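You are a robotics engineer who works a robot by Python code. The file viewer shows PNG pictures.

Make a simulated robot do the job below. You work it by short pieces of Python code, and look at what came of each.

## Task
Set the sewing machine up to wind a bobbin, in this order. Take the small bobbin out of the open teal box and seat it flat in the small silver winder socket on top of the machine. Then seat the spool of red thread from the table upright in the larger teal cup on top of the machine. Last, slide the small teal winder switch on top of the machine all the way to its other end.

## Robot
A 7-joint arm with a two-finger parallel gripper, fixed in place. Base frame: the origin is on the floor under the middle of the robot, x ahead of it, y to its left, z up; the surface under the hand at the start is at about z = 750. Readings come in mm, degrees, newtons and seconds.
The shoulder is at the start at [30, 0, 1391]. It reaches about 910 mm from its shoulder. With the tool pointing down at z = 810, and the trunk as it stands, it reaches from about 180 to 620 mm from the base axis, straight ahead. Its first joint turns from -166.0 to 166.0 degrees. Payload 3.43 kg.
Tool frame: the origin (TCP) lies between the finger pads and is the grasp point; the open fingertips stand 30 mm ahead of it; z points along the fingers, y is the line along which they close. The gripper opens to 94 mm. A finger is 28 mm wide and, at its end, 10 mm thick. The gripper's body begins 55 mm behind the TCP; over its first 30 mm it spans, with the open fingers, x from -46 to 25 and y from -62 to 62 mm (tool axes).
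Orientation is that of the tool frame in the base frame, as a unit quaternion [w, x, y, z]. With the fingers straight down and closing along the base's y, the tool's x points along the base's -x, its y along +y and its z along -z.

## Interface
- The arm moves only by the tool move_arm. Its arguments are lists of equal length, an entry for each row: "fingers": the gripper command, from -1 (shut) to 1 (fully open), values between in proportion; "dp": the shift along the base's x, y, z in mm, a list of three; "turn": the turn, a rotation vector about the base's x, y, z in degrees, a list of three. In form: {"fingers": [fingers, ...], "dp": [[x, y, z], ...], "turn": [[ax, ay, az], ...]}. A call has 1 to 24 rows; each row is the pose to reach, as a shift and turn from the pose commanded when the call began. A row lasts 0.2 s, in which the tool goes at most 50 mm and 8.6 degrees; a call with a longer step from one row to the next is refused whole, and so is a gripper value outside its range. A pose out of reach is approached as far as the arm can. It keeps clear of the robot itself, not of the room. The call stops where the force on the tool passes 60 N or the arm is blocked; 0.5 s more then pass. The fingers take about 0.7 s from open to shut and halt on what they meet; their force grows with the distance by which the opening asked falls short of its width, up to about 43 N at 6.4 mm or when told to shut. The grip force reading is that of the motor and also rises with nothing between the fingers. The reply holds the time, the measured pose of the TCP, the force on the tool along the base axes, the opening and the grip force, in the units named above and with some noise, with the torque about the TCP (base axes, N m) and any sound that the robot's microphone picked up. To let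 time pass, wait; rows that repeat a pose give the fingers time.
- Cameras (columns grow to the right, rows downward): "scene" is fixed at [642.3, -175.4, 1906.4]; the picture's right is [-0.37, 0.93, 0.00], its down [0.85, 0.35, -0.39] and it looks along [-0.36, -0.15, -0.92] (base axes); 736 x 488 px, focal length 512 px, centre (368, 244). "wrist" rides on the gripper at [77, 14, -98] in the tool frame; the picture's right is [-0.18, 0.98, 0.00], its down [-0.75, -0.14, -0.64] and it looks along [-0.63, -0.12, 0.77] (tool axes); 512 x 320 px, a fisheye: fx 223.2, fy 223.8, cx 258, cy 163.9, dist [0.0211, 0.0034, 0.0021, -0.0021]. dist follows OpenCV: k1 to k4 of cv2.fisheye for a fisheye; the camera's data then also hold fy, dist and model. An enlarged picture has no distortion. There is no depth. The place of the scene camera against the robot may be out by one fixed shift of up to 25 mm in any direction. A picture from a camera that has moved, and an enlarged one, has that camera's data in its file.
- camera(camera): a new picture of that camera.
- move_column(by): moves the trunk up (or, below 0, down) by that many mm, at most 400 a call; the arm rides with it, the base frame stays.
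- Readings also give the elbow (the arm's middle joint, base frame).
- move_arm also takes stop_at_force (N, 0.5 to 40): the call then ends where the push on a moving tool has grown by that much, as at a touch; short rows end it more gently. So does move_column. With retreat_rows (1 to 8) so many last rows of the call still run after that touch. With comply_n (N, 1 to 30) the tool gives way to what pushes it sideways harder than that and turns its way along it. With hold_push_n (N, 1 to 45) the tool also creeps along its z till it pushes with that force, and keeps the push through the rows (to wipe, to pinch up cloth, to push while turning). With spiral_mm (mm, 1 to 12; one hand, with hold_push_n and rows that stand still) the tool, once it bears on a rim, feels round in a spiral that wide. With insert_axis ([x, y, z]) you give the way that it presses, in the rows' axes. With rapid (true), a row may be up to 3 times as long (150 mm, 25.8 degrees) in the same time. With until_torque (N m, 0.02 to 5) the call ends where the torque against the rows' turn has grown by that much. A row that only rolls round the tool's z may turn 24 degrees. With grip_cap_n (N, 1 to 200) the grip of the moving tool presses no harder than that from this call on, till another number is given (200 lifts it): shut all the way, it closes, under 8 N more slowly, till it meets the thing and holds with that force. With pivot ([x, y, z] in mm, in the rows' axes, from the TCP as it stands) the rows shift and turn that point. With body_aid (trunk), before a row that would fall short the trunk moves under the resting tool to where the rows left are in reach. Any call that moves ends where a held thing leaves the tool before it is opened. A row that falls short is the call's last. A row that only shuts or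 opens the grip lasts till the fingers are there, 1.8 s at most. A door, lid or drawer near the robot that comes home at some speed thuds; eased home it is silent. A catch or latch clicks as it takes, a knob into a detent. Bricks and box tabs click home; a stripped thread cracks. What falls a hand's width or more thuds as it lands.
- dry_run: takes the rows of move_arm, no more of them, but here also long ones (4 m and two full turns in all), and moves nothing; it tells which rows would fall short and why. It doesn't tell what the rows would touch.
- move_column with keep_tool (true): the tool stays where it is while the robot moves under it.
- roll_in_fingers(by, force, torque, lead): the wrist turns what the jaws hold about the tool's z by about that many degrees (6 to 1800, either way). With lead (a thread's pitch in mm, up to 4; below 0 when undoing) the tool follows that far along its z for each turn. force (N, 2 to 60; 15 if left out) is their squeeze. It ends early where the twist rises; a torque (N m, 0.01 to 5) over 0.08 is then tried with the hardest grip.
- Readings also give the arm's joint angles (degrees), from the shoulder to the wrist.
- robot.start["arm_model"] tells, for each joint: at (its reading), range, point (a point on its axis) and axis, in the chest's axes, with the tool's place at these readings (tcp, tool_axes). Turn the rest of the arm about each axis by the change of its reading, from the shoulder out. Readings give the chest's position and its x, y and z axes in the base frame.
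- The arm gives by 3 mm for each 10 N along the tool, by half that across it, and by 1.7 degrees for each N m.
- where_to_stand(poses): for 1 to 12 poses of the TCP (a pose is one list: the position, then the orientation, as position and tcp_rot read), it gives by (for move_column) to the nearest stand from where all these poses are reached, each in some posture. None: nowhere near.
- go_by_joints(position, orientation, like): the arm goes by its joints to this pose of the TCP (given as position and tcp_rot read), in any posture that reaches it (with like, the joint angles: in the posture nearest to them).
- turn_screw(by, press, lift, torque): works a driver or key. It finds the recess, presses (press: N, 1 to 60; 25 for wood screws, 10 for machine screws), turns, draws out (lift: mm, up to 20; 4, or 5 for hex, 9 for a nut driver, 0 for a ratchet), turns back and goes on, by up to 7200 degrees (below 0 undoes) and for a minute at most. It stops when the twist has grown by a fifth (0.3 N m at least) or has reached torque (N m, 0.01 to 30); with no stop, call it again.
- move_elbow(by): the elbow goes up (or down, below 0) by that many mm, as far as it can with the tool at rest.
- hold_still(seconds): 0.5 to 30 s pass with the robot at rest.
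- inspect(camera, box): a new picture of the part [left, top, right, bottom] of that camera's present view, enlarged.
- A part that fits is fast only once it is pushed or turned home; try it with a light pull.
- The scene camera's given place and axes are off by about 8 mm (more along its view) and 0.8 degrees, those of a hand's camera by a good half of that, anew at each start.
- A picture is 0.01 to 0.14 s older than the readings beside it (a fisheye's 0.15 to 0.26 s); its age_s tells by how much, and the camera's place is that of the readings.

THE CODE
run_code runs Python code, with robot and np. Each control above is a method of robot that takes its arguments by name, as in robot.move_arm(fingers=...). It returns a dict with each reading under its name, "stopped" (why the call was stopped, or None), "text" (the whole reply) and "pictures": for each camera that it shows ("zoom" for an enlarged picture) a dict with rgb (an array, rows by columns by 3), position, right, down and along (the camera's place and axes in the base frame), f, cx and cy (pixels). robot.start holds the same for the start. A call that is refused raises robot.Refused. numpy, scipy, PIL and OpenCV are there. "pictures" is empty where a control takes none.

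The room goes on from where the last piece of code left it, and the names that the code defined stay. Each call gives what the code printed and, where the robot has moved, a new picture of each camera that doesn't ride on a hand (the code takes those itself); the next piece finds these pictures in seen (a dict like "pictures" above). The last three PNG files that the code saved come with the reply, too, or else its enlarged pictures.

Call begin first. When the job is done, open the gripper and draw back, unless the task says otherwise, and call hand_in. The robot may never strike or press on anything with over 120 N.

Request:
begin()

```text
The code runs in /workdir/runs/start0.
time_s: 0.0
position: [248.6, -440.6, 1314.7]
tcp_rot: [0.0, 0.0, 1.0, 0.0]
force: [-0.2, -0.2, 0.5]
ft_torque: [0.01, 0.02, 0.03]
grip_width: 94.2
grasp_force: 0.0
joint angles: [60.5, 27.8, -4.1, 100.0, 2.4, 52.3, -65.6]
elbow: [125.8, -178.7, 1694.5]
trunk travel left (down, up): [-400.0, 190.0]
chest position: [-0.3, 0.1, 1389.6]
chest axes: [[1.0, 0.0, -0.0001], [0.0, 1.0, 0.0002], [0.0001, -0.0002, 1.0]]
at 0 s; pictures: scene
```

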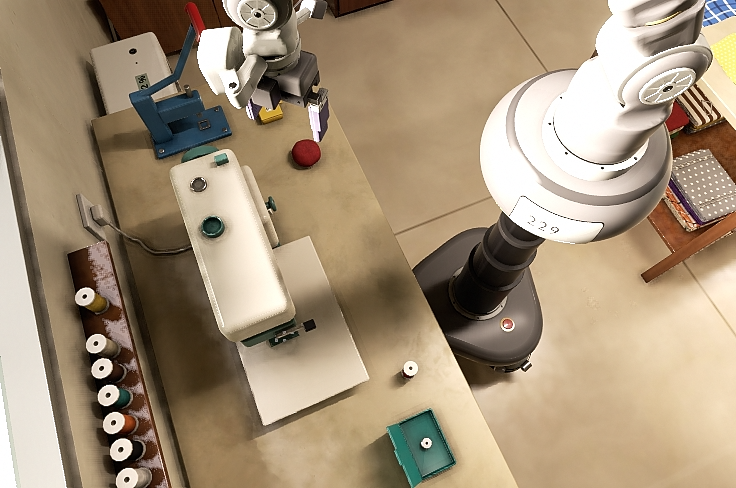

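```python
print(robot.start.keys())
print(robot.start['arm_model'])
s=robot.start['pictures']['scene']
print({k:v for k,v in s.items() if k!='rgb'})
from PIL import Image
def save(p,name):
    Image.fromarray(p['rgb']).save(name)
r=robot.inspect(camera='scene',box=[160,130,300,270]); save(r['pictures']['zoom'],'a.png'); print(r['text'])
r=robot.inspect(camera='scene',box=[360,350,490,488]); save(r['pictures']['zoom'],'b.png')
r=robot.camera(camera='wrist'); save(r['pictures']['wrist'],'c.png'); print({k:v for k,v in r['pictures']['wrist'].items() if k!='rgb'})
```

```text
dict_keys(['stopped', 'text', 'time_s', 'position', 'tcp_rot', 'force', 'ft_torque', 'grip_width', 'grasp_force', 'joint angles', 'elbow', 'trunk travel left (down, up)', 'chest position', 'chest axes', 'pictures', 'arm_model'])
{'at': [60.54, 27.77, -4.08, 100.0, 2.4, 52.32, -65.63], 'range': [[-164.0, 164.0], [-84.0, 118.0], [-147.0, 147.0], [2.0, 147.0], [-164.0, 164.0], [-115.0, 115.0], [-172.0, 172.0]], 'point': [[29.8, 0.2, -165.4], [29.8, 0.3, 0.2], [54.8, -44.0, 96.9], [127.1, -177.5, 304.9], [173.2, -275.2, 268.9], [247.8, -440.0, 129.3], [247.8, -440.0, 59.3]], 'axis': [[0.0001, -0.0002, -1.0], [0.8707, 0.4917, 0.0], [0.229, -0.4055, 0.8849], [0.8995, 0.4357, -0.0331], [0.3267, -0.721, -0.6111], [0.9109, 0.4127, 0.0001], [0.0002, -0.0002, -1.0]], 'slides': [False, False, False, False, False, False, False], 'tcp': [247.8, -440.0, -75.7], 'tool_axes': [[-1.0, -0.0001, -0.0002], [-0.0001, 1.0, -0.0002], [0.0002, -0.0002, -1.0]]}
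{'position': array([ 642.3, -175.4, 1906.4]), 'right': array([-0.3749,  0.9271,  0.    ]), 'down': array([ 0.8542,  0.3454, -0.3886]), 'along': array([-0.3602, -0.1457, -0.9214]), 'f': 512.0, 'cx': 368.0, 'cy': 244.0, 'age_s': 0.14}
3.49 times; it has an f, cx and cy of its own
{'position': array([ 172.3, -425.7, 1412.4]), 'right': array([ 1.843e-01,  9.828e-01, -8.000e-04]), 'down': array([ 0.7542, -0.1409,  0.6414]), 'along': array([ 0.6303, -0.1189, -0.7673]), 'f': 223.2, 'cx': 258.0, 'cy': 163.9, 'fy': 223.8, 'dist': array([ 0.0211,  0.0034,  0.0021, -0.0021]), 'model': 'fisheye', 'age_s': 0.193}
at 0 s; pictures: a.png, b.png, c.png
```

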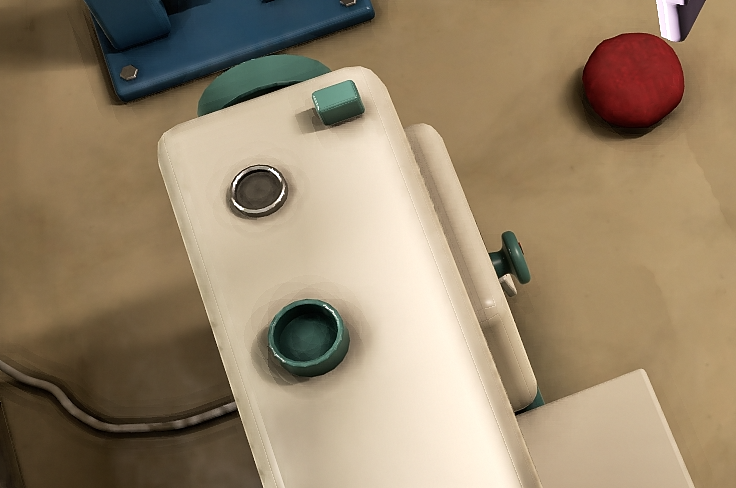

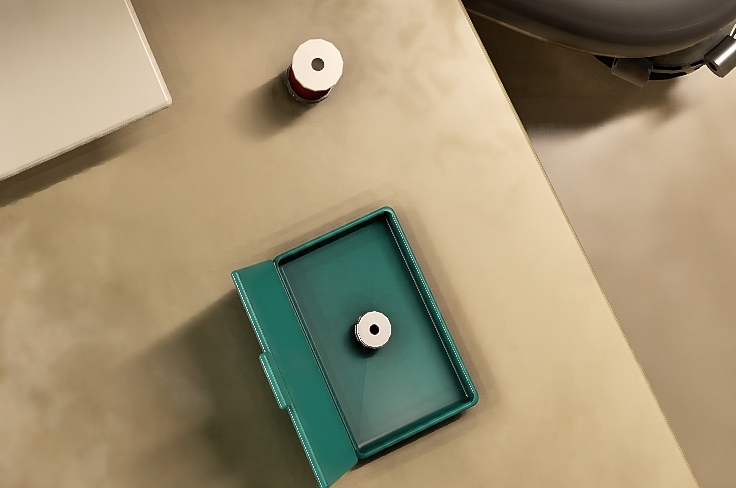

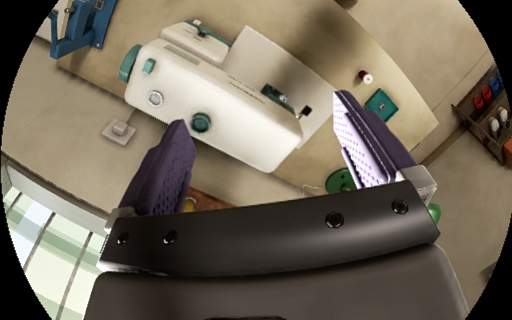

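```python
import cv2
from scipy.spatial.transform import Rotation as Rot
def ray(p,u,v):
    if p.get('model')=='fisheye':
        K=np.array([[p['f'],0,p['cx']],[0,p['fy'],p['cy']],[0,0,1.]])
        xy=cv2.fisheye.undistortPoints(np.array([[[u,v]]],float),K,np.array(p['dist'],float).reshape(4,1))[0,0]
    else:
        xy=[(u-p['cx'])/p['f'],(v-p['cy'])/p.get('fy',p['f'])]
    d=np.array(p['along'])+xy[0]*np.array(p['right'])+xy[1]*np.array(p['down'])
    return np.array(p['position'],float),d/np.linalg.norm(d)
def onz(p,u,v,z):
    o,d=ray(p,u,v); return o+d*(z-o[2])/d[2]
def proj(p,X):
    X=np.atleast_2d(np.array(X,float))-np.array(p['position'])
    c=np.stack([X@p['right'],X@p['down'],X@p['along']],1)
    if p.get('model')=='fisheye':
        r=np.hypot(c[:,0],c[:,1]); th=np.arctan2(r,c[:,2]); k=p['dist']
        td=th*(1+k[0]*th**2+k[1]*th**4+k[2]*th**6+k[3]*th**8)
        return np.stack([p['cx']+p['f']*td*c[:,0]/r,p['cy']+p['fy']*td*c[:,1]/r],1)
    return np.stack([p['cx']+p['f']*c[:,0]/c[:,2],p['cy']+p.get('fy',p['f'])*c[:,1]/c[:,2]],1)
def tri(rays):
    A=np.zeros((3,3));b=np.zeros(3)
    for o,d in rays:
        M=np.eye(3)-np.outer(d,d);A+=M;b+=M@o
    X=np.linalg.solve(A,b)
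    return X,[round(float(np.linalg.norm(np.cross(X-o,d))),2) for o,d in rays]
np.set_printoptions(precision=2,suppress=True)
w0=r['pictures']['wrist']; s0=s
for n,a,b in [('socket',(199,184),(156,98)),('cup',(212,226),(200,122)),('switch',(221,158),(149,65)),('spool',(411,368),(367,78)),('bobbin',(426.5,443),(381,104))]:
    print(n,tri([ray(s0,*a),ray(w0,*b)]))
for n,a in [('tablecorner',(94,121)),('edge',(410,265)),('edge2',(518,487)),('bed',(369,378)),('bed',(263,425)),('bed',(310,237)),('pin',(306,153))]:
    print(n,onz(s0,*a,750))
```

```text
socket (array([ 296.45, -674.48, 1001.74]), [8.11, 8.11])
cup (array([ 370.77, -596.96, 1012.43]), [10.93, 10.93])
switch (array([ 225.22, -662.58, 1000.5 ]), [8.8, 8.8])
spool (array([ 425.9 , -144.28,  778.68]), [17.43, 17.43])
bobbin (array([552.27, -56.25, 723.63]), [18.86, 18.86])
tablecorner [  132.87 -1187.64   750.  ]
edge [ 203.2  -243.85  750.  ]
edge2 [574.72 127.7  750.  ]
bed [ 487.03 -235.86  750.  ]
bed [ 662.68 -408.83  750.  ]
bed [ 226.48 -497.86  750.  ]
pin [   9.21 -608.68  750.  ]
at 0 s; pictures: none, as the robot has not moved
```

```python
def quat(R):
    q=Rot.from_matrix(R).as_quat(); return [float(q[3]),float(q[0]),float(q[1]),float(q[2])]
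def mat(q):
    return Rot.from_quat([q[1],q[2],q[3],q[0]]).as_matrix()
R0=mat([0,0,1,0])
def Rdown(yaw,lean=0):
    # yaw: heading (deg) of -tool x ; lean: fingers tip outward along the heading
    return Rot.from_euler('z',yaw,degrees=True).as_matrix()@Rot.from_euler('y',-lean,degrees=True).as_matrix()@R0
print(Rdown(0,20))
z1=robot.inspect(camera='wrist',box=[110,30,230,150])['pictures']['zoom']; save(z1,'a.png')
z2=robot.inspect(camera='wrist',box=[335,50,415,130])['pictures']['zoom']; save(z2,'b.png')
print({k:v for k,v in z1.items() if k!='rgb'},z1['rgb'].shape)
for P in [(296,-674,1020),(370,-597,1040),(225,-662,1030),(552,-56,770)]:
    for lean in (0,10,20):
        yaw=np.degrees(np.arctan2(P[1],P[0]-30))
        print(P,lean,robot.where_to_stand(poses=[list(P)+quat(Rdown(yaw,lean))])['text'])
```

```text
[[-0.94  0.    0.34]
 [ 0.    1.    0.  ]
 [-0.34  0.   -0.94]]
{'position': array([ 172.3, -425.7, 1412.4]), 'right': array([ 0.18,  0.98, -0.  ]), 'down': array([ 0.75, -0.14,  0.64]), 'along': array([ 0.63, -0.12, -0.77]), 'f': 668.1, 'cx': 596.3, 'cy': 545.8, 'age_s': 0.193} (512, 512, 3)
(296, -674, 1020) 0 by: None
(296, -674, 1020) 10 by: None
(296, -674, 1020) 20 by: -100.0
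(370, -597, 1040) 0 by: None
(370, -597, 1040) 10 by: -100.0
(370, -597, 1040) 20 by: -100.0
(225, -662, 1030) 0 by: None
(225, -662, 1030) 10 by: -100.0
(225, -662, 1030) 20 by: -100.0
(552, -56, 770) 0 by: -200.0
(552, -56, 770) 10 by: -200.0
(552, -56, 770) 20 by: -100.0
at 0 s; pictures: scene, a.png, b.png
```

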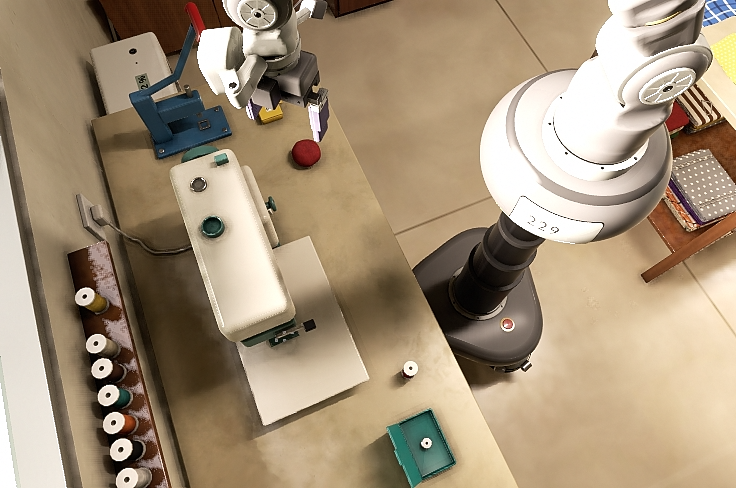

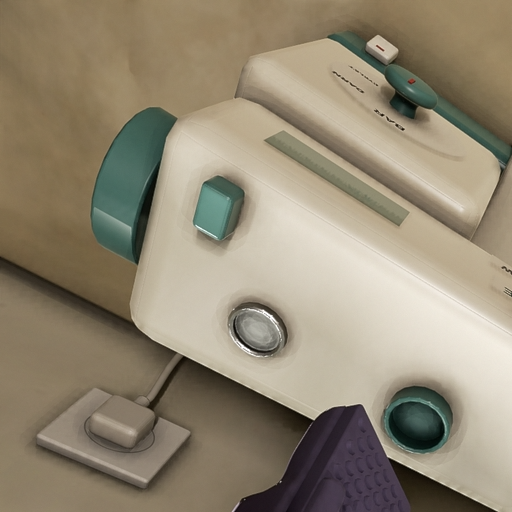

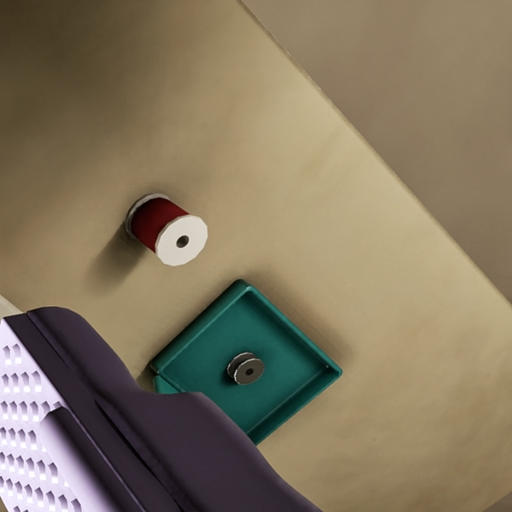

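```python
ST={'P':np.array(robot.start['position'],float),'R':mat(robot.start['tcp_rot']),'g':1.0,'last':robot.start}
def show(r):
    print('t',r['time_s'],'pos',np.array(r['position']),'F',r['force'],'T',r['ft_torque'],'w',r['grip_width'],'gf',r['grasp_force'],'stop',r['stopped'])
def sync(r):
    ST['P']=np.array(r['position'],float);ST['R']=mat(r['tcp_rot']);ST['last']=r
def rows_to(P,R,step=30,ast=6,minrows=1):
    dp=np.array(P,float)-ST['P']; rv=Rot.from_matrix(R@ST['R'].T).as_rotvec(degrees=True)
    n=int(max(minrows,np.ceil(np.linalg.norm(dp)/step),np.ceil(np.linalg.norm(rv)/ast)))
    return dp,rv,n
def goto(P=None,R=None,g=None,step=30,ast=6,hold=1,verbose=True,minrows=1,**kw):
    P=ST['P'].copy() if P is None else np.array(P,float); R=ST['R'] if R is None else R
    if g is not None: ST['g']=g
    dp,rv,n=rows_to(P,R,step,ast,minrows)
    k=int(np.ceil(n/(24-hold))); P0=ST['P'].copy();Rs=ST['R'].copy()
    for i in range(k):
        m=int(np.ceil(n/k))
        fr=[(j+1)/m/k for j in range(m)]+([1/k]*hold if i==k-1 else [])
        r=robot.move_arm(fingers=[ST['g']]*len(fr),dp=[(dp*f).tolist() for f in fr],turn=[(rv*f).tolist() for f in fr],**kw)
        ST['last']=r
        ST['P']=P0+dp*(i+1)/k; ST['R']=Rot.from_rotvec(rv*(i+1)/k,degrees=True).as_matrix()@Rs
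        err=np.linalg.norm(np.array(r['position'])-ST['P'])
        if r['stopped'] or err>6:
            print('!!',r['text']); sync(r); return r
    if verbose:
        show(r); print('  err',np.array(r['position'])-ST['P'],Rot.from_matrix(mat(r['tcp_rot'])@ST['R'].T).as_rotvec(degrees=True),'j',r['joint angles'])
    return r
def dry(P,R):
    dp,rv,n=rows_to(P,R); n=min(n,24)
    r=robot.dry_run(fingers=[ST['g']]*n,dp=[(dp*(j+1)/n).tolist() for j in range(n)],turn=[(rv*(j+1)/n).tolist() for j in range(n)])
    print(r['text']); return r
def wrist(name=None):
    p=robot.camera(camera='wrist')['pictures']['wrist']
    if name: save(p,name)
    return p
def zoom(box,name=None,cam='wrist'):
    p=robot.inspect(camera=cam,box=[int(round(b)) for b in box])['pictures']['zoom']
    if name: save(p,name)
    return p
def zoomat(w,X,half,name=None,cam='wrist'):
    u,v=proj(w,X)[0]; H,W=w['rgb'].shape[:2]
    u=min(max(u,half),W-half); v=min(max(v,half),H-half)
    return zoom([u-half,v-half,u+half,v+half],name,cam)
r=robot.move_column(by=-100); print(r['text']); sync(r)
dry((240,-540,1170),Rdown(-60,10))
```

```text
time_s: 1.9
position: [248.1, -440.9, 1214.4]
tcp_rot: [0.0, 0.0, 1.0, 0.0]
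force: [0.4, 0.7, -0.6]
ft_torque: [0.01, 0.01, 0.02]
grip_width: 94.2
grasp_force: 0.1
joint angles: [60.5, 27.9, -4.2, 100.1, 2.5, 52.1, -65.7]
elbow: [126.6, -178.5, 1595.6]
trunk travel left (down, up): [-300.0, 290.0]
chest position: [-0.2, -0.6, 1292.3]
chest axes: [[1.0, 0.0, -0.0002], [0.0, 1.0, 0.0003], [0.0002, -0.0003, 1.0]]
every row is in reach
at 2 s; pictures: scene
```

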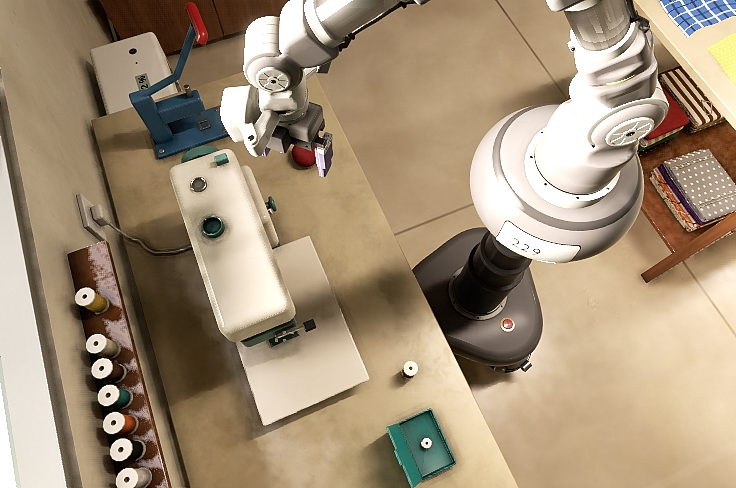

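```python
goto((250,-570,1160),Rdown(-60,5))
robot.hold_still(seconds=0.5)
w1=wrist('a.png')
z3=zoomat(w1,(296,-640,1010),80,'b.png')
print({k:v for k,v in z3.items() if k!='rgb'})
```

```text
t 4.7 pos [ 250.  -570.5 1159.4] F [0.0, -0.5, 0.3] T [-0.02, 0.01, -0.01] w 94.2 gf 0.0 stop None
  err [ 0.  -0.5 -0.6] [ 0.27 -0.18  0.11] j [59.5, 47.8, -16.5, 76.1, 16.5, 53.6, -19.6]
{'position': array([ 219.6, -488.8, 1251. ]), 'right': array([0.94, 0.33, 0.02]), 'down': array([ 0.23, -0.67,  0.7 ]), 'along': array([ 0.25, -0.66, -0.71]), 'f': 618.8, 'cx': 210.4, 'cy': 387.3, 'age_s': 0.214}
at 5 s; pictures: scene, a.png, b.png
```

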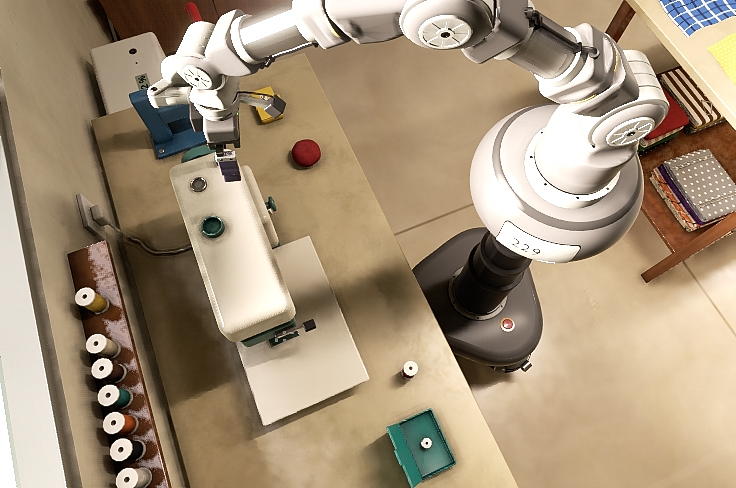

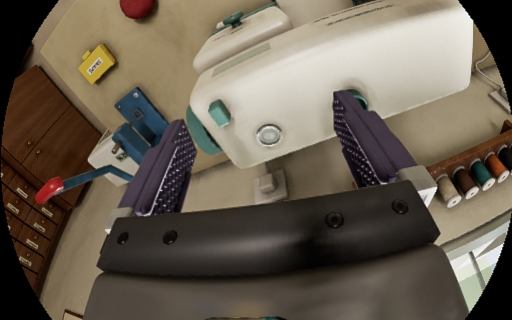

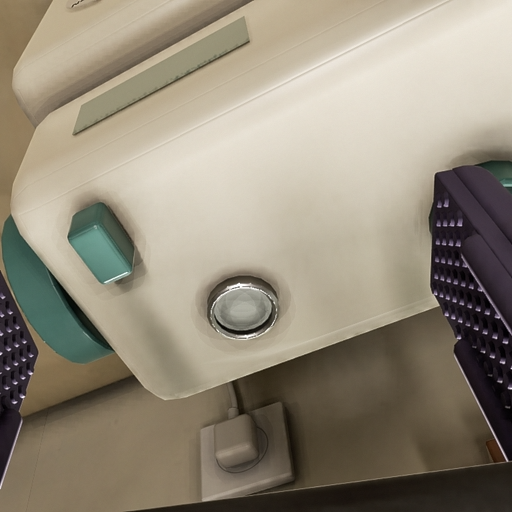

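```python
print('socket',tri([ray(z1,257.5,330),ray(z3,243,310)]))
print('switch top',tri([ray(z1,214,210),ray(z3,101,252)]))
S=tri([ray(z1,257.5,330),ray(z3,243,310)])[0]
SW=tri([ray(z1,214,210),ray(z3,101,252)])[0]
zs1=zoomat(w1,S,25,'a.png'); zw1=zoomat(w1,SW,28,'b.png')
goto((345,-565,1130),Rdown(-60,0))
robot.hold_still(seconds=0.5)
w2=wrist('c.png')
```

```text
socket (array([ 303.2 , -671.56,  991.67]), [4.36, 4.36])
switch top (array([ 229.95, -667.73,  980.11]), [0.28, 0.28])
t 6.5 pos [ 344.3 -564.7 1128. ] F [-0.2, 0.3, 0.2] T [-0.02, -0.02, 0.0] w 94.2 gf 0.0 stop None
  err [-0.7  0.3 -2. ] [ 0.06  0.1  -0.  ] j [53.1, 59.1, -16.5, 58.8, 15.6, 64.2, -8.8]
at 7 s; pictures: scene, a.png, b.png, c.png
```

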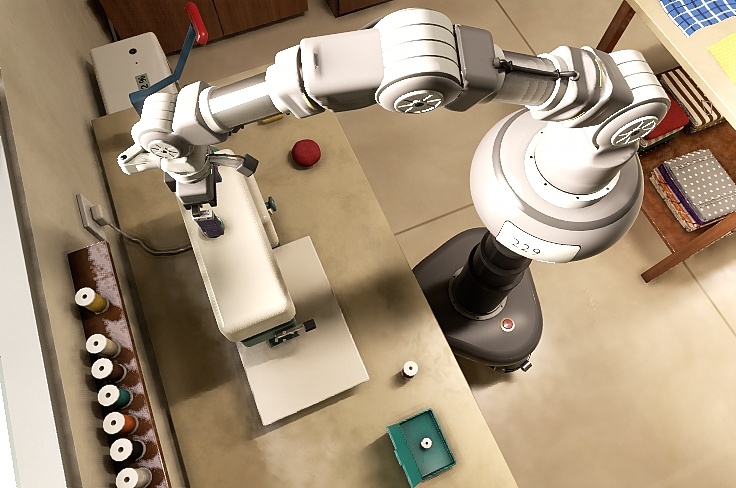

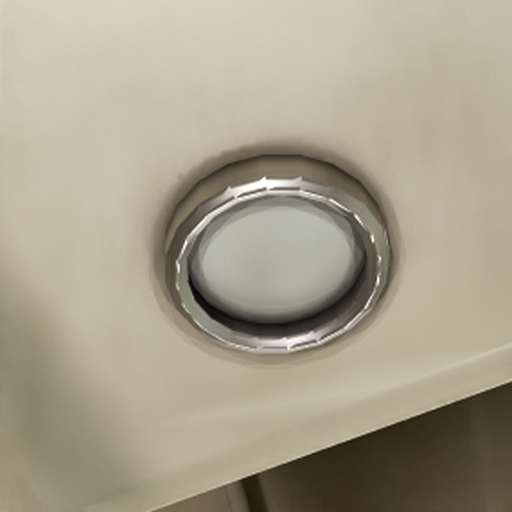

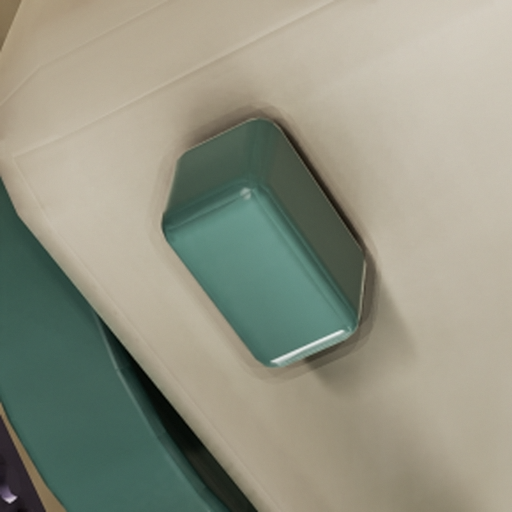

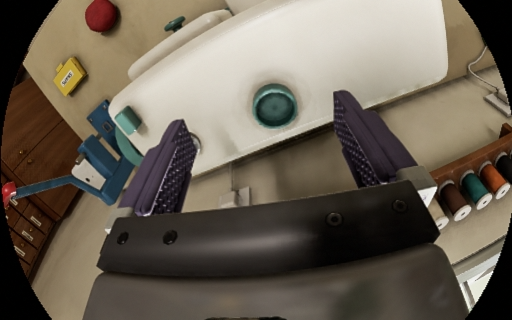

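```python
zc2=zoom([240,72,310,142],'a.png'); zw2=zoom([100,95,150,145],'b.png')
dry((300,-620,1110),Rdown(-100,5))
goto((300,-620,1110),Rdown(-100,5))
robot.hold_still(seconds=0.5)
w3=wrist('c.png')
```

```text
every row is in reach
t 8.9 pos [ 301.  -619.7 1110.6] F [0.0, 0.1, -0.2] T [-0.01, -0.03, 0.03] w 94.2 gf 0.0 stop None
  err [1.  0.3 0.6] [ 0.03 -0.03  0.01] j [55.3, 65.0, -24.9, 52.4, 22.4, 62.3, 24.4]
at 9 s; pictures: scene, a.png, b.png, c.png
```

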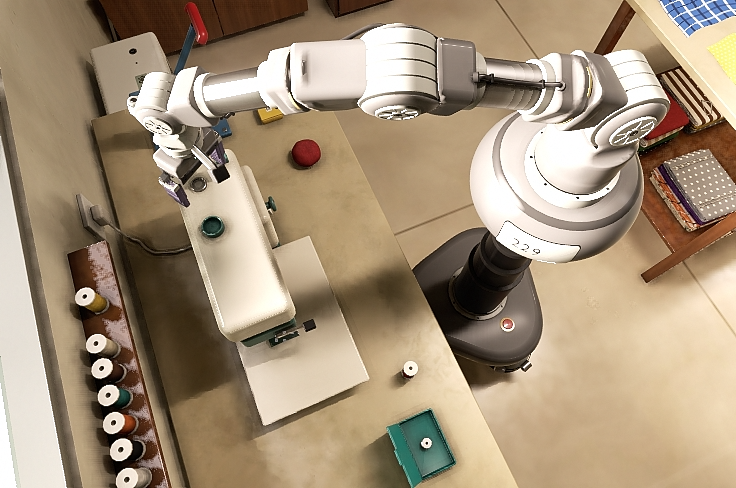

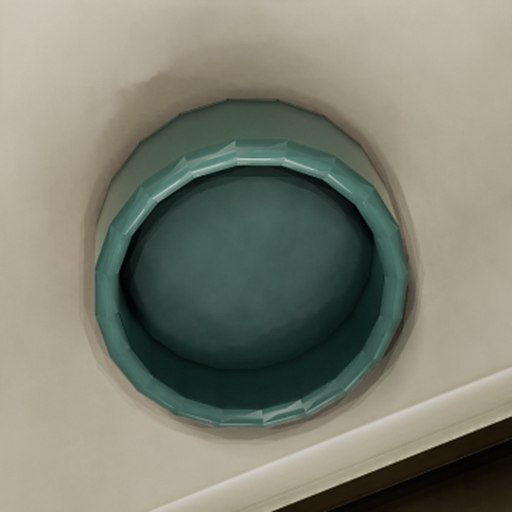

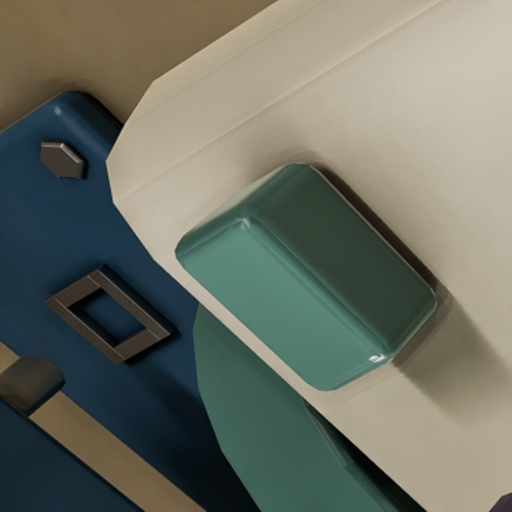

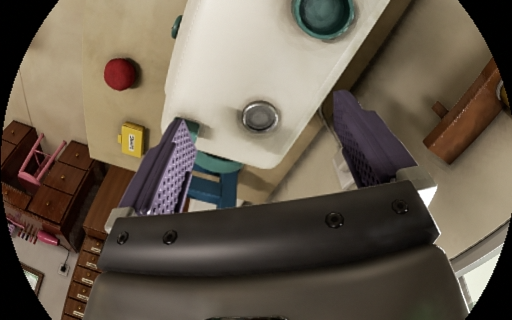

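```python
zs3=zoom([230,87,290,147],'a.png'); zc3=zoom([280,0,366,86],'b.png')
dry((265,-635,1100),Rdown(-20,5))
goto((265,-635,1100),Rdown(-20,5))
robot.hold_still(seconds=0.5)
w4=wrist('c.png')
```

```text
every row is in reach
t 12.7 pos [ 265.3 -635.4 1100. ] F [0.1, -0.6, 0.9] T [0.0, 0.03, 0.0] w 94.2 gf 0.0 stop None
  err [ 0.3 -0.4  0. ] [-0.17  0.03  0.16] j [68.6, 64.8, -5.5, 50.6, 9.9, 61.8, -55.4]
at 13 s; pictures: scene, a.png, b.png, c.png
```

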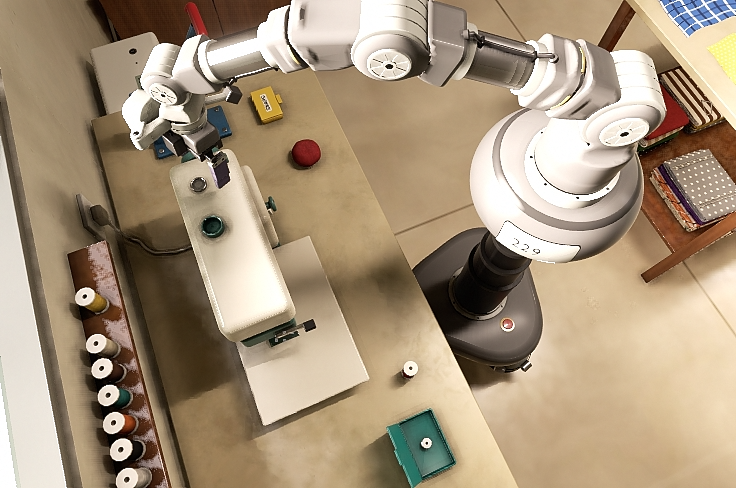

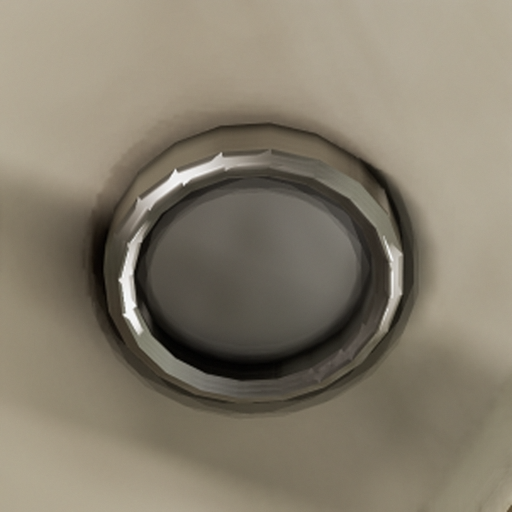

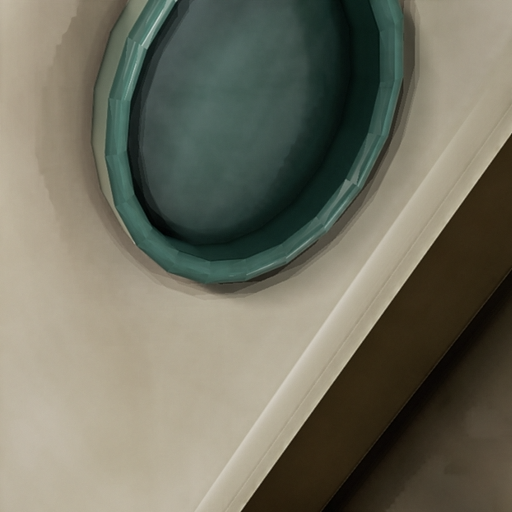

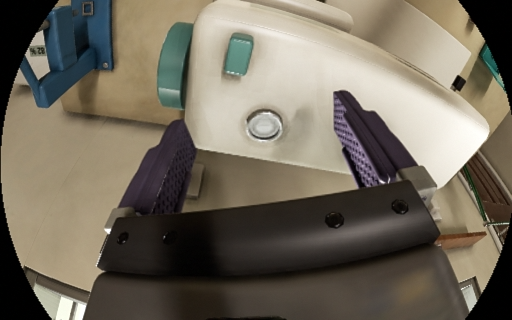

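```python
zs4=zoom([235,95,295,155],'a.png'); zw4=zoom([205,20,275,90],'b.png')
print('socket',tri([ray(zs1,277,267),ray(zs3,260,276),ray(w4,264.5,125.5)]))
print('socket',tri([ray(zs1,277,267),ray(zs3,260,276),ray(w4,264.5,125.5),ray(z1,257.5,330)]))
print('cup',tri([ray(zc2,252,284),ray(z1,418,420),ray(w3,324,12)]))
print('sw',tri([ray(zw1,258,275),ray(zw2,283,303),ray(z1,214,210)]))
```

```text
socket (array([ 294.56, -645.89, 1027.16]), [1.33, 0.91, 1.97])
socket (array([ 292.82, -647.36, 1027.26]), [3.11, 1.71, 2.85, 6.28])
cup (array([ 369.12, -577.36, 1021.77]), [0.64, 5.69, 6.11])
sw (array([ 223.34, -626.35, 1048.44]), [4.26, 1.19, 3.84])
at 13 s; pictures: a.png, b.png
```

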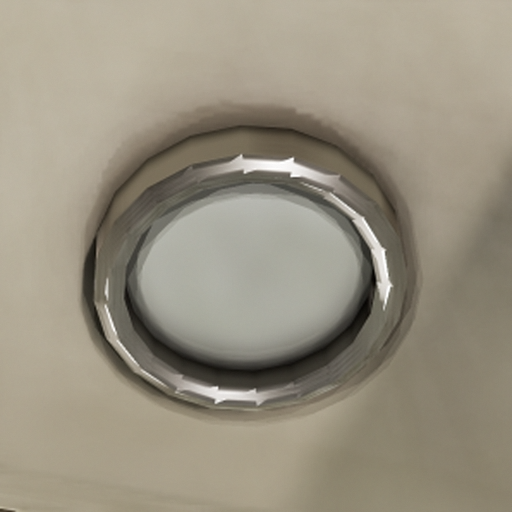

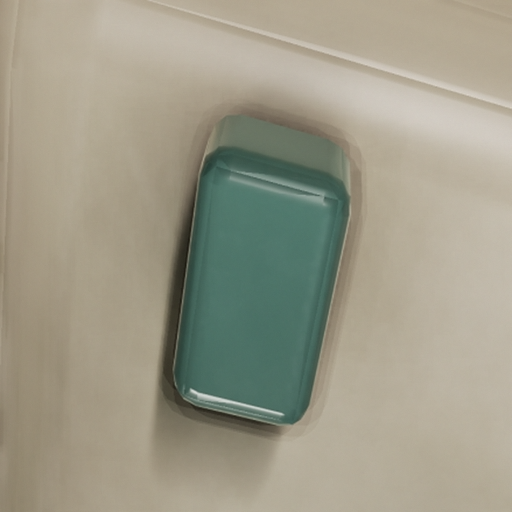

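```python
for P in [(294,-646,1065),(294,-646,1090),(369,-577,1080)]:
    for lean in (0,3,6,10):
        yaw=np.degrees(np.arctan2(P[1],P[0]-30))
        Pp=np.array(P)-Rdown(yaw,lean)[:,2]*35-[0,0,35]
        print(P,lean,Pp,robot.where_to_stand(poses=[Pp.tolist()+quat(Rdown(yaw,lean))])['text'])
        dry(Pp,Rdown(yaw,lean))
goto((300,-520,1160),Rdown(-40,0))
goto((400,-250,1130),Rdown(-10,0))
robot.hold_still(seconds=0.5)
w5=wrist('a.png')
```

```text
(294, -646, 1065) 0 [ 294. -646. 1065.] by: None
every row is in reach
(294, -646, 1065) 3 [ 293.31 -644.3  1064.95] by: None
every row is in reach
(294, -646, 1065) 6 [ 292.62 -642.61 1064.81] by: None
every row is in reach
(294, -646, 1065) 10 [ 291.7  -640.37 1064.47] by: 0.0
every row is in reach
(294, -646, 1090) 0 [ 294. -646. 1090.] by: None
every row is in reach
(294, -646, 1090) 3 [ 293.31 -644.3  1089.95] by: None
every row is in reach
(294, -646, 1090) 6 [ 292.62 -642.61 1089.81] by: None
every row is in reach
(294, -646, 1090) 10 [ 291.7  -640.37 1089.47] by: 0.0
every row is in reach
(369, -577, 1080) 0 [ 369. -577. 1080.] by: None
every row is in reach
(369, -577, 1080) 3 [ 368.07 -575.42 1079.95] by: 0.0
every row is in reach
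(369, -577, 1080) 6 [ 367.15 -573.85 1079.81] by: 0.0
every row is in reach
(369, -577, 1080) 10 [ 365.92 -571.76 1079.47] by: 0.0
every row is in reach
t 14.8 pos [ 298.7 -519.6 1159.5] F [0.5, 0.1, 0.0] T [0.0, -0.01, -0.02] w 94.2 gf 0.0 stop None
  err [-1.3  0.4 -0.5] [-0.36  0.01  0.23] j [54.9, 45.7, -12.4, 79.0, 10.6, 56.1, -29.7]
t 17.2 pos [ 398.3 -249.3 1129.4] F [-0.4, 0.0, 0.2] T [0.01, 0.0, 0.03] w 94.2 gf 0.1 stop None
  err [-1.7  0.7 -0.6] [-0.12 -0.1  -0.1 ] j [30.5, 30.8, -4.3, 113.6, 3.8, 35.5, -27.2]
at 18 s; pictures: scene, a.png
```

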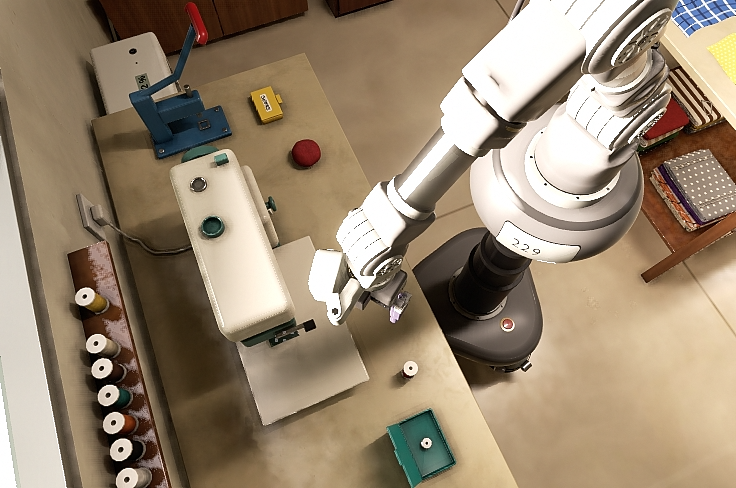

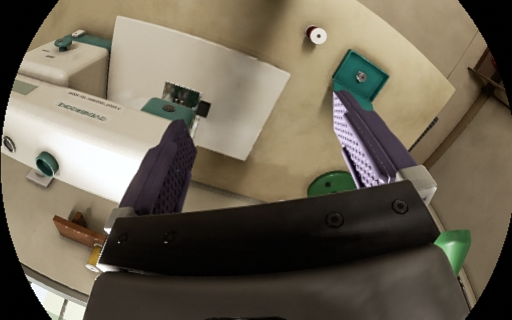

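```python
zp5=zoom([292,12,342,62],'a.png'); zb5=zoom([335,50,385,100],'b.png')
goto((450,-90,1080),Rdown(0,0))
r=robot.move_column(by=-130); sync(r); show(r)
goto((460,-70,900),Rdown(0,0))
robot.hold_still(seconds=0.5)
w6=wrist('c.png')
```

```text
t 19.7 pos [ 448.7  -88.9 1080.5] F [-0.3, -1.1, 0.4] T [-0.01, 0.0, -0.01] w 94.2 gf 0.1 stop None
  err [-1.3  1.1  0.5] [ 0.11 -0.11 -0.11] j [10.8, 35.4, -1.6, 117.4, 2.3, 27.2, -14.0]
t 21.8 pos [449.5 -88.6 950.9] F [-0.5, 0.5, 0.0] T [0.01, 0.01, 0.01] w 94.2 gf 0.1 stop None
t 22.8 pos [459.2 -70.2 899. ] F [-0.2, -0.7, -1.0] T [0.0, -0.02, 0.01] w 94.2 gf 0.2 stop None
  err [-0.8 -0.2 -1. ] [-0.34  0.34  0.11] j [6.4, 42.9, -3.3, 115.1, 4.5, 22.4, -13.0]
at 23 s; pictures: scene, a.png, b.png, c.png
```

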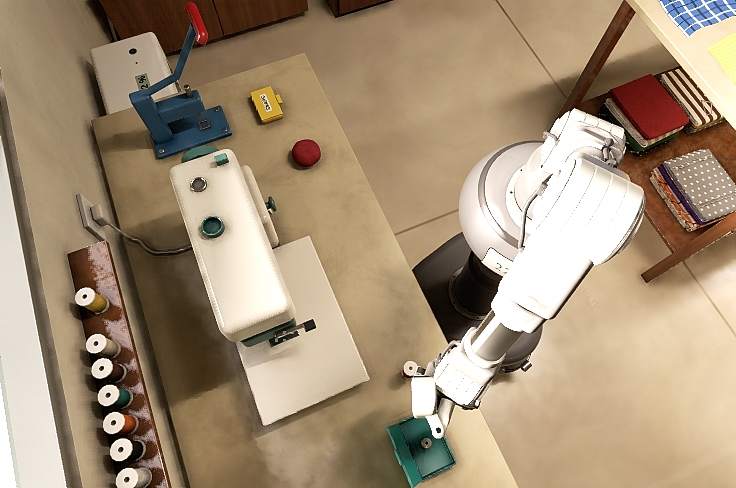

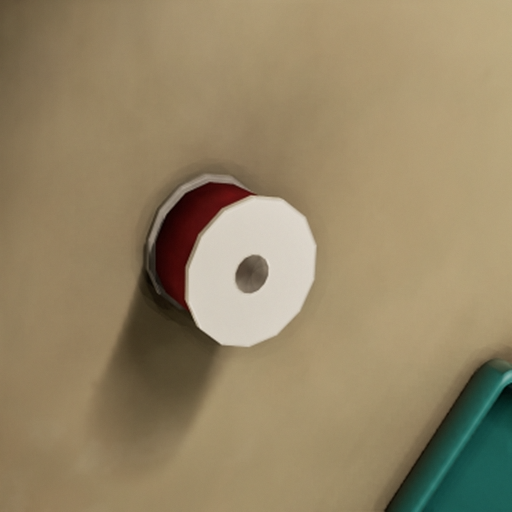

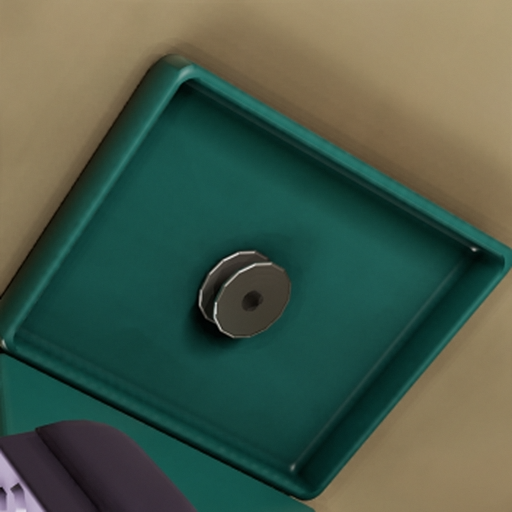

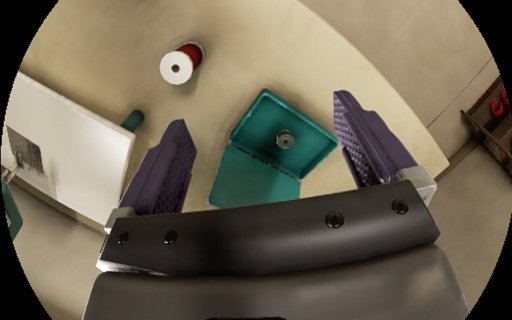

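```python
zp6=zoom([150,35,214,99],'a.png'); zb6=zoom([260,115,310,165],'b.png'); zx6=zoom([200,80,345,225],'c.png')
goto((500,-70,900),Rdown(-50,0))
robot.hold_still(seconds=0.5)
w7=wrist()
```

```text
t 25.8 pos [501.8 -71.5 898.4] F [-0.6, 0.7, 0.2] T [-0.05, -0.01, 0.01] w 94.2 gf 0.1 stop None
  err [ 1.8 -1.5 -1.6] [0.19 0.42 0.1 ] j [-2.8, 47.2, -14.7, 106.2, 22.0, 29.8, 23.2]
at 26 s; pictures: scene, a.png, b.png, c.png
```

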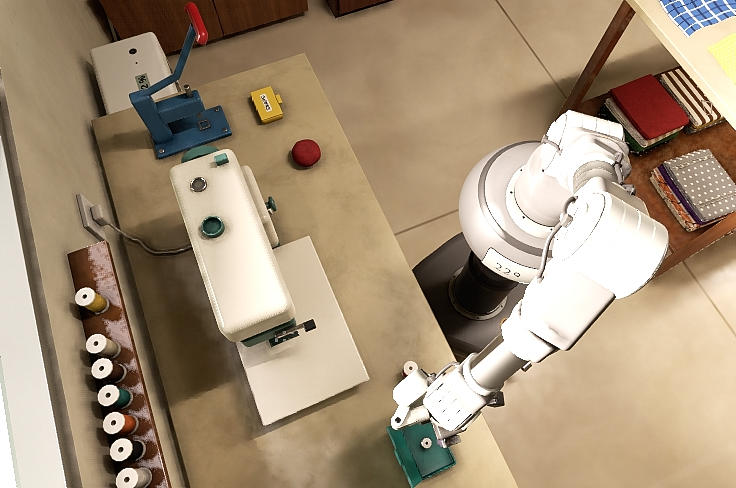

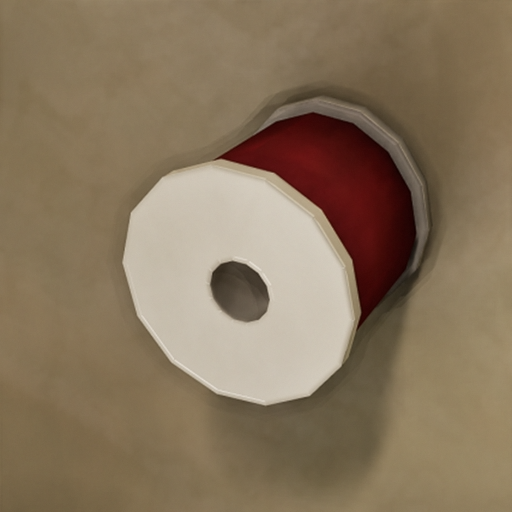

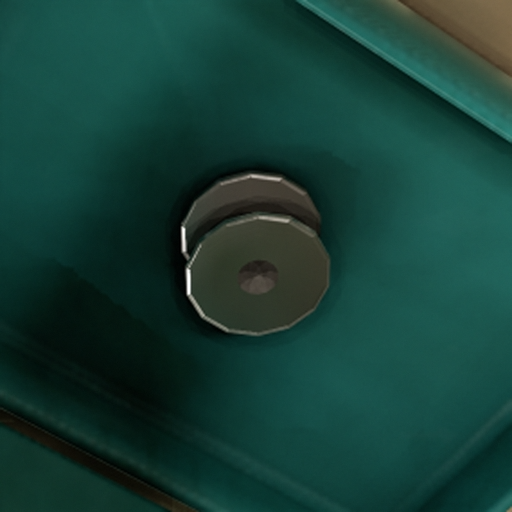

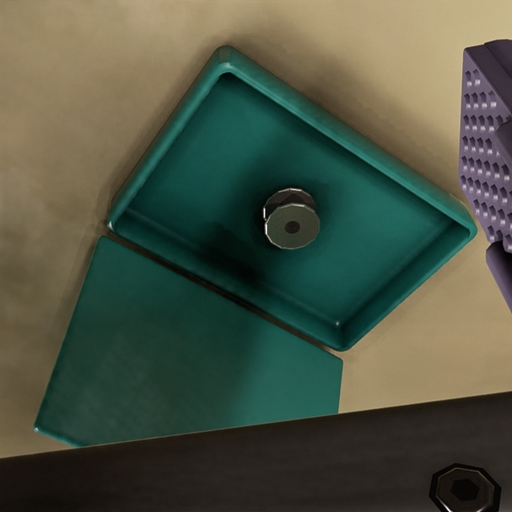

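```python
B,e=tri([ray(zb5,252,300),ray(w6,285,141)]); print(B,e)
SP,e=tri([ray(zp5,252,274),ray(w6,176,68)]); print(SP,e)
save(w7,'a.png')
zb7=zoomat(w7,B,25,'b.png'); zx7=zoomat(w7,B+[15,-15,10],85,'c.png')
```

```text
[532.09 -53.53 780.94] [0.79, 0.79]
[ 414.75 -135.16  813.16] [2.35, 2.35]
at 26 s; pictures: a.png, b.png, c.png
```

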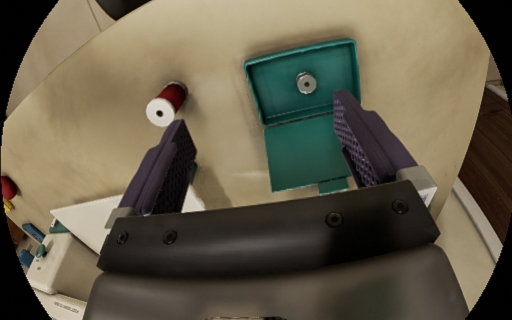

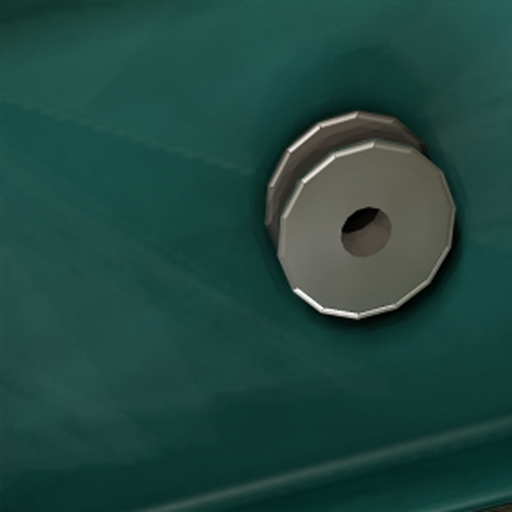

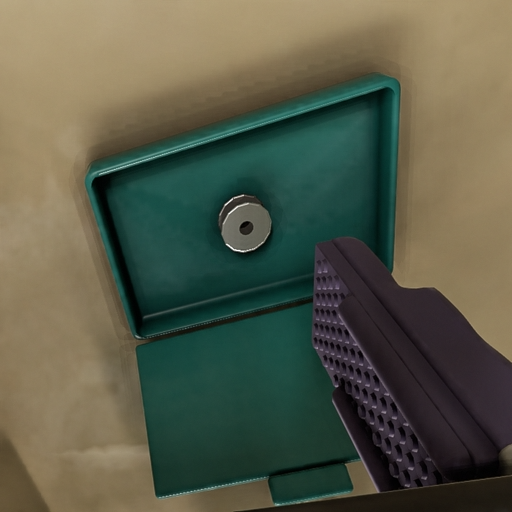

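```python
zp7=zoom([135,72,195,132],'a.png')
goto((470,-130,910),Rdown(60,0))
robot.hold_still(seconds=0.5)
w8=wrist('b.png')
zb8=zoomat(w8,(535,-56,770),25,'c.png')
```

```text
t 30.6 pos [ 469.4 -131.1  908. ] F [0.0, 0.1, -0.5] T [0.0, 0.02, 0.01] w 94.2 gf 0.0 stop None
  err [-0.6 -1.1 -2. ] [-0.1  -0.06  0.16] j [25.7, 43.8, 11.5, 110.7, -17.9, 27.1, -61.6]
at 31 s; pictures: scene, a.png, b.png, c.png
```

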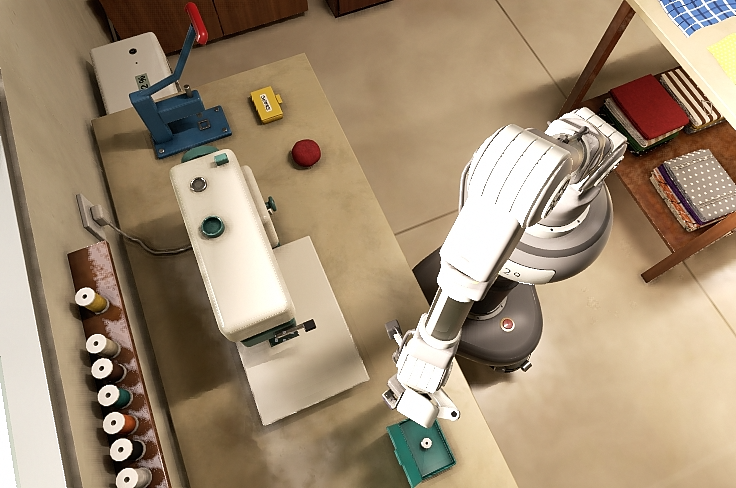

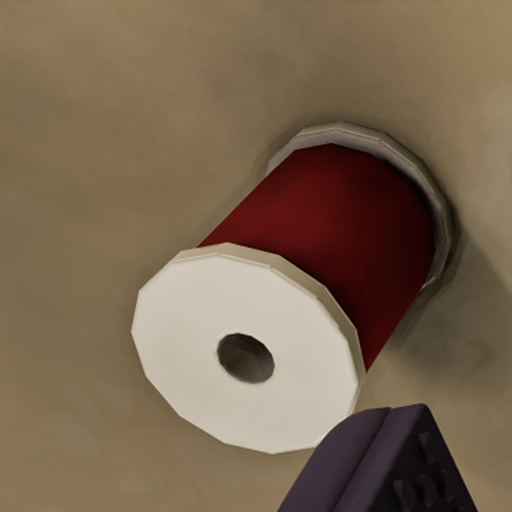

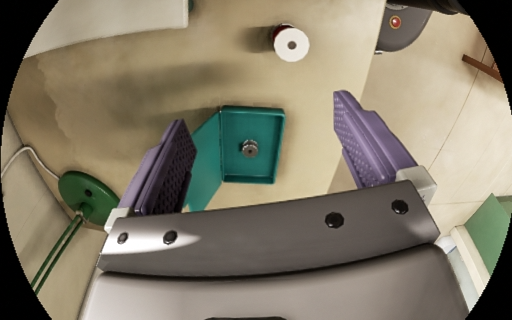

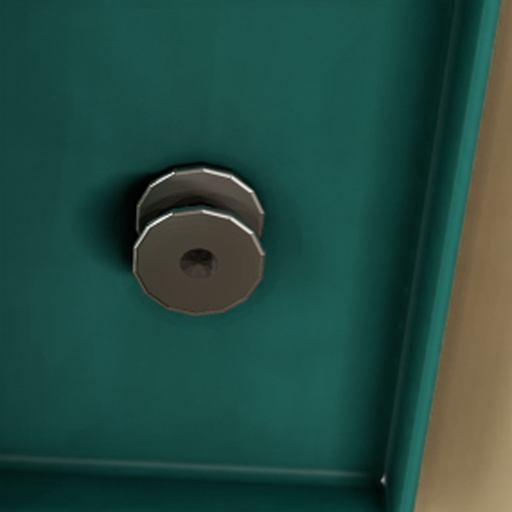

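```python
zp8=zoom([258,8,322,72],'a.png'); zx8=zoom([170,95,300,225],'b.png')
from scipy.optimize import least_squares
OBS={
'socket':[(z1,257,331),(zs1,278,265),(zs3,260,276),(zs4,244,283)],
'cup':[(z1,416,423),(zc2,252,284)],
'sw':[(zw1,258,279),(zw2,283,306),(zw4,257,294),(z1,214,212)],
'spool':[(z2,182.5,241.5),(zp5,252,274),(zp6,240,290),(zp7,245.5,358),(w8,291.5,45.5)],
'bob':[(z2,249,371.5),(zb5,252.5,300.5),(zb6,258,276),(zb7,366,232),(zb8,198.5,263)],
}
def corr(p,x):
    A=np.stack([p['right'],p['down'],p['along']],1)
    U,_,Vt=np.linalg.svd(A);A=U@Vt
    A2=A@Rot.from_rotvec(x[:3],degrees=True).as_matrix()
    q=dict(p); q['right'],q['down'],q['along']=A2.T; q['position']=np.array(p['position'])+A@x[3:6]
    return q
def BA(OBS,verbose=True):
    names=list(OBS); X0=np.array([tri([ray(*o) for o in OBS[n]])[0] for n in names])
    def res(x,raw=False):
        out=[]
        for i,n in enumerate(names):
            X=x[6+3*i:9+3*i]
            for p,u,v in OBS[n]:
                q=corr(p,x); o,d=ray(q,u,v); e=(X-o)-d*((X-o)@d); D=np.linalg.norm(X-o)
                sig=np.hypot(0.5,D*0.002)
                out.append(e/(1 if raw else sig))
        if raw: return out
        return np.concatenate(out+[x[:3]/0.6,x[3:6]/4.])
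    s=least_squares(res,np.r_[np.zeros(6),X0.ravel()])
    cov=np.linalg.inv(s.jac.T@s.jac); sd=np.sqrt(np.diag(cov))
    if verbose:
        print('cam',s.x[:6],'sd',sd[:6],'cost',s.cost); rr=res(s.x,True);k=0
        for i,n in enumerate(names):
            print(n,s.x[6+3*i:9+3*i],'sd',sd[6+3*i:9+3*i],np.array([np.linalg.norm(e) for e in rr[k:k+len(OBS[n])]]));k+=len(OBS[n])
    return s.x[:6],{n:s.x[6+3*i:9+3*i] for i,n in enumerate(names)}
CX,PT=BA(OBS)
```

```text
cam [-0.5  -0.14  0.64 -0.59  6.08  4.3 ] sd [0.12 0.1  0.13 0.54 2.62 2.84] cost 8.498029156811635
socket [ 293.51 -646.89 1041.85] sd [0.55 0.64 3.62] [0.74 0.54 0.24 0.2 ]
cup [ 365.83 -577.19 1044.8 ] sd [1.83 2.44 6.57] [0.51 0.21]
sw [ 228.55 -627.65 1056.97] sd [0.56 0.69 3.68] [0.55 0.17 0.5  1.11]
spool [ 425.56 -138.62  810.36] sd [0.53 0.49 3.95] [1.45 1.18 0.54 0.4  0.2 ]
bob [550.57 -54.56 771.56] sd [0.79 0.6  4.11] [2.16 0.82 0.82 0.44 0.28]
at 31 s; pictures: a.png, b.png
```

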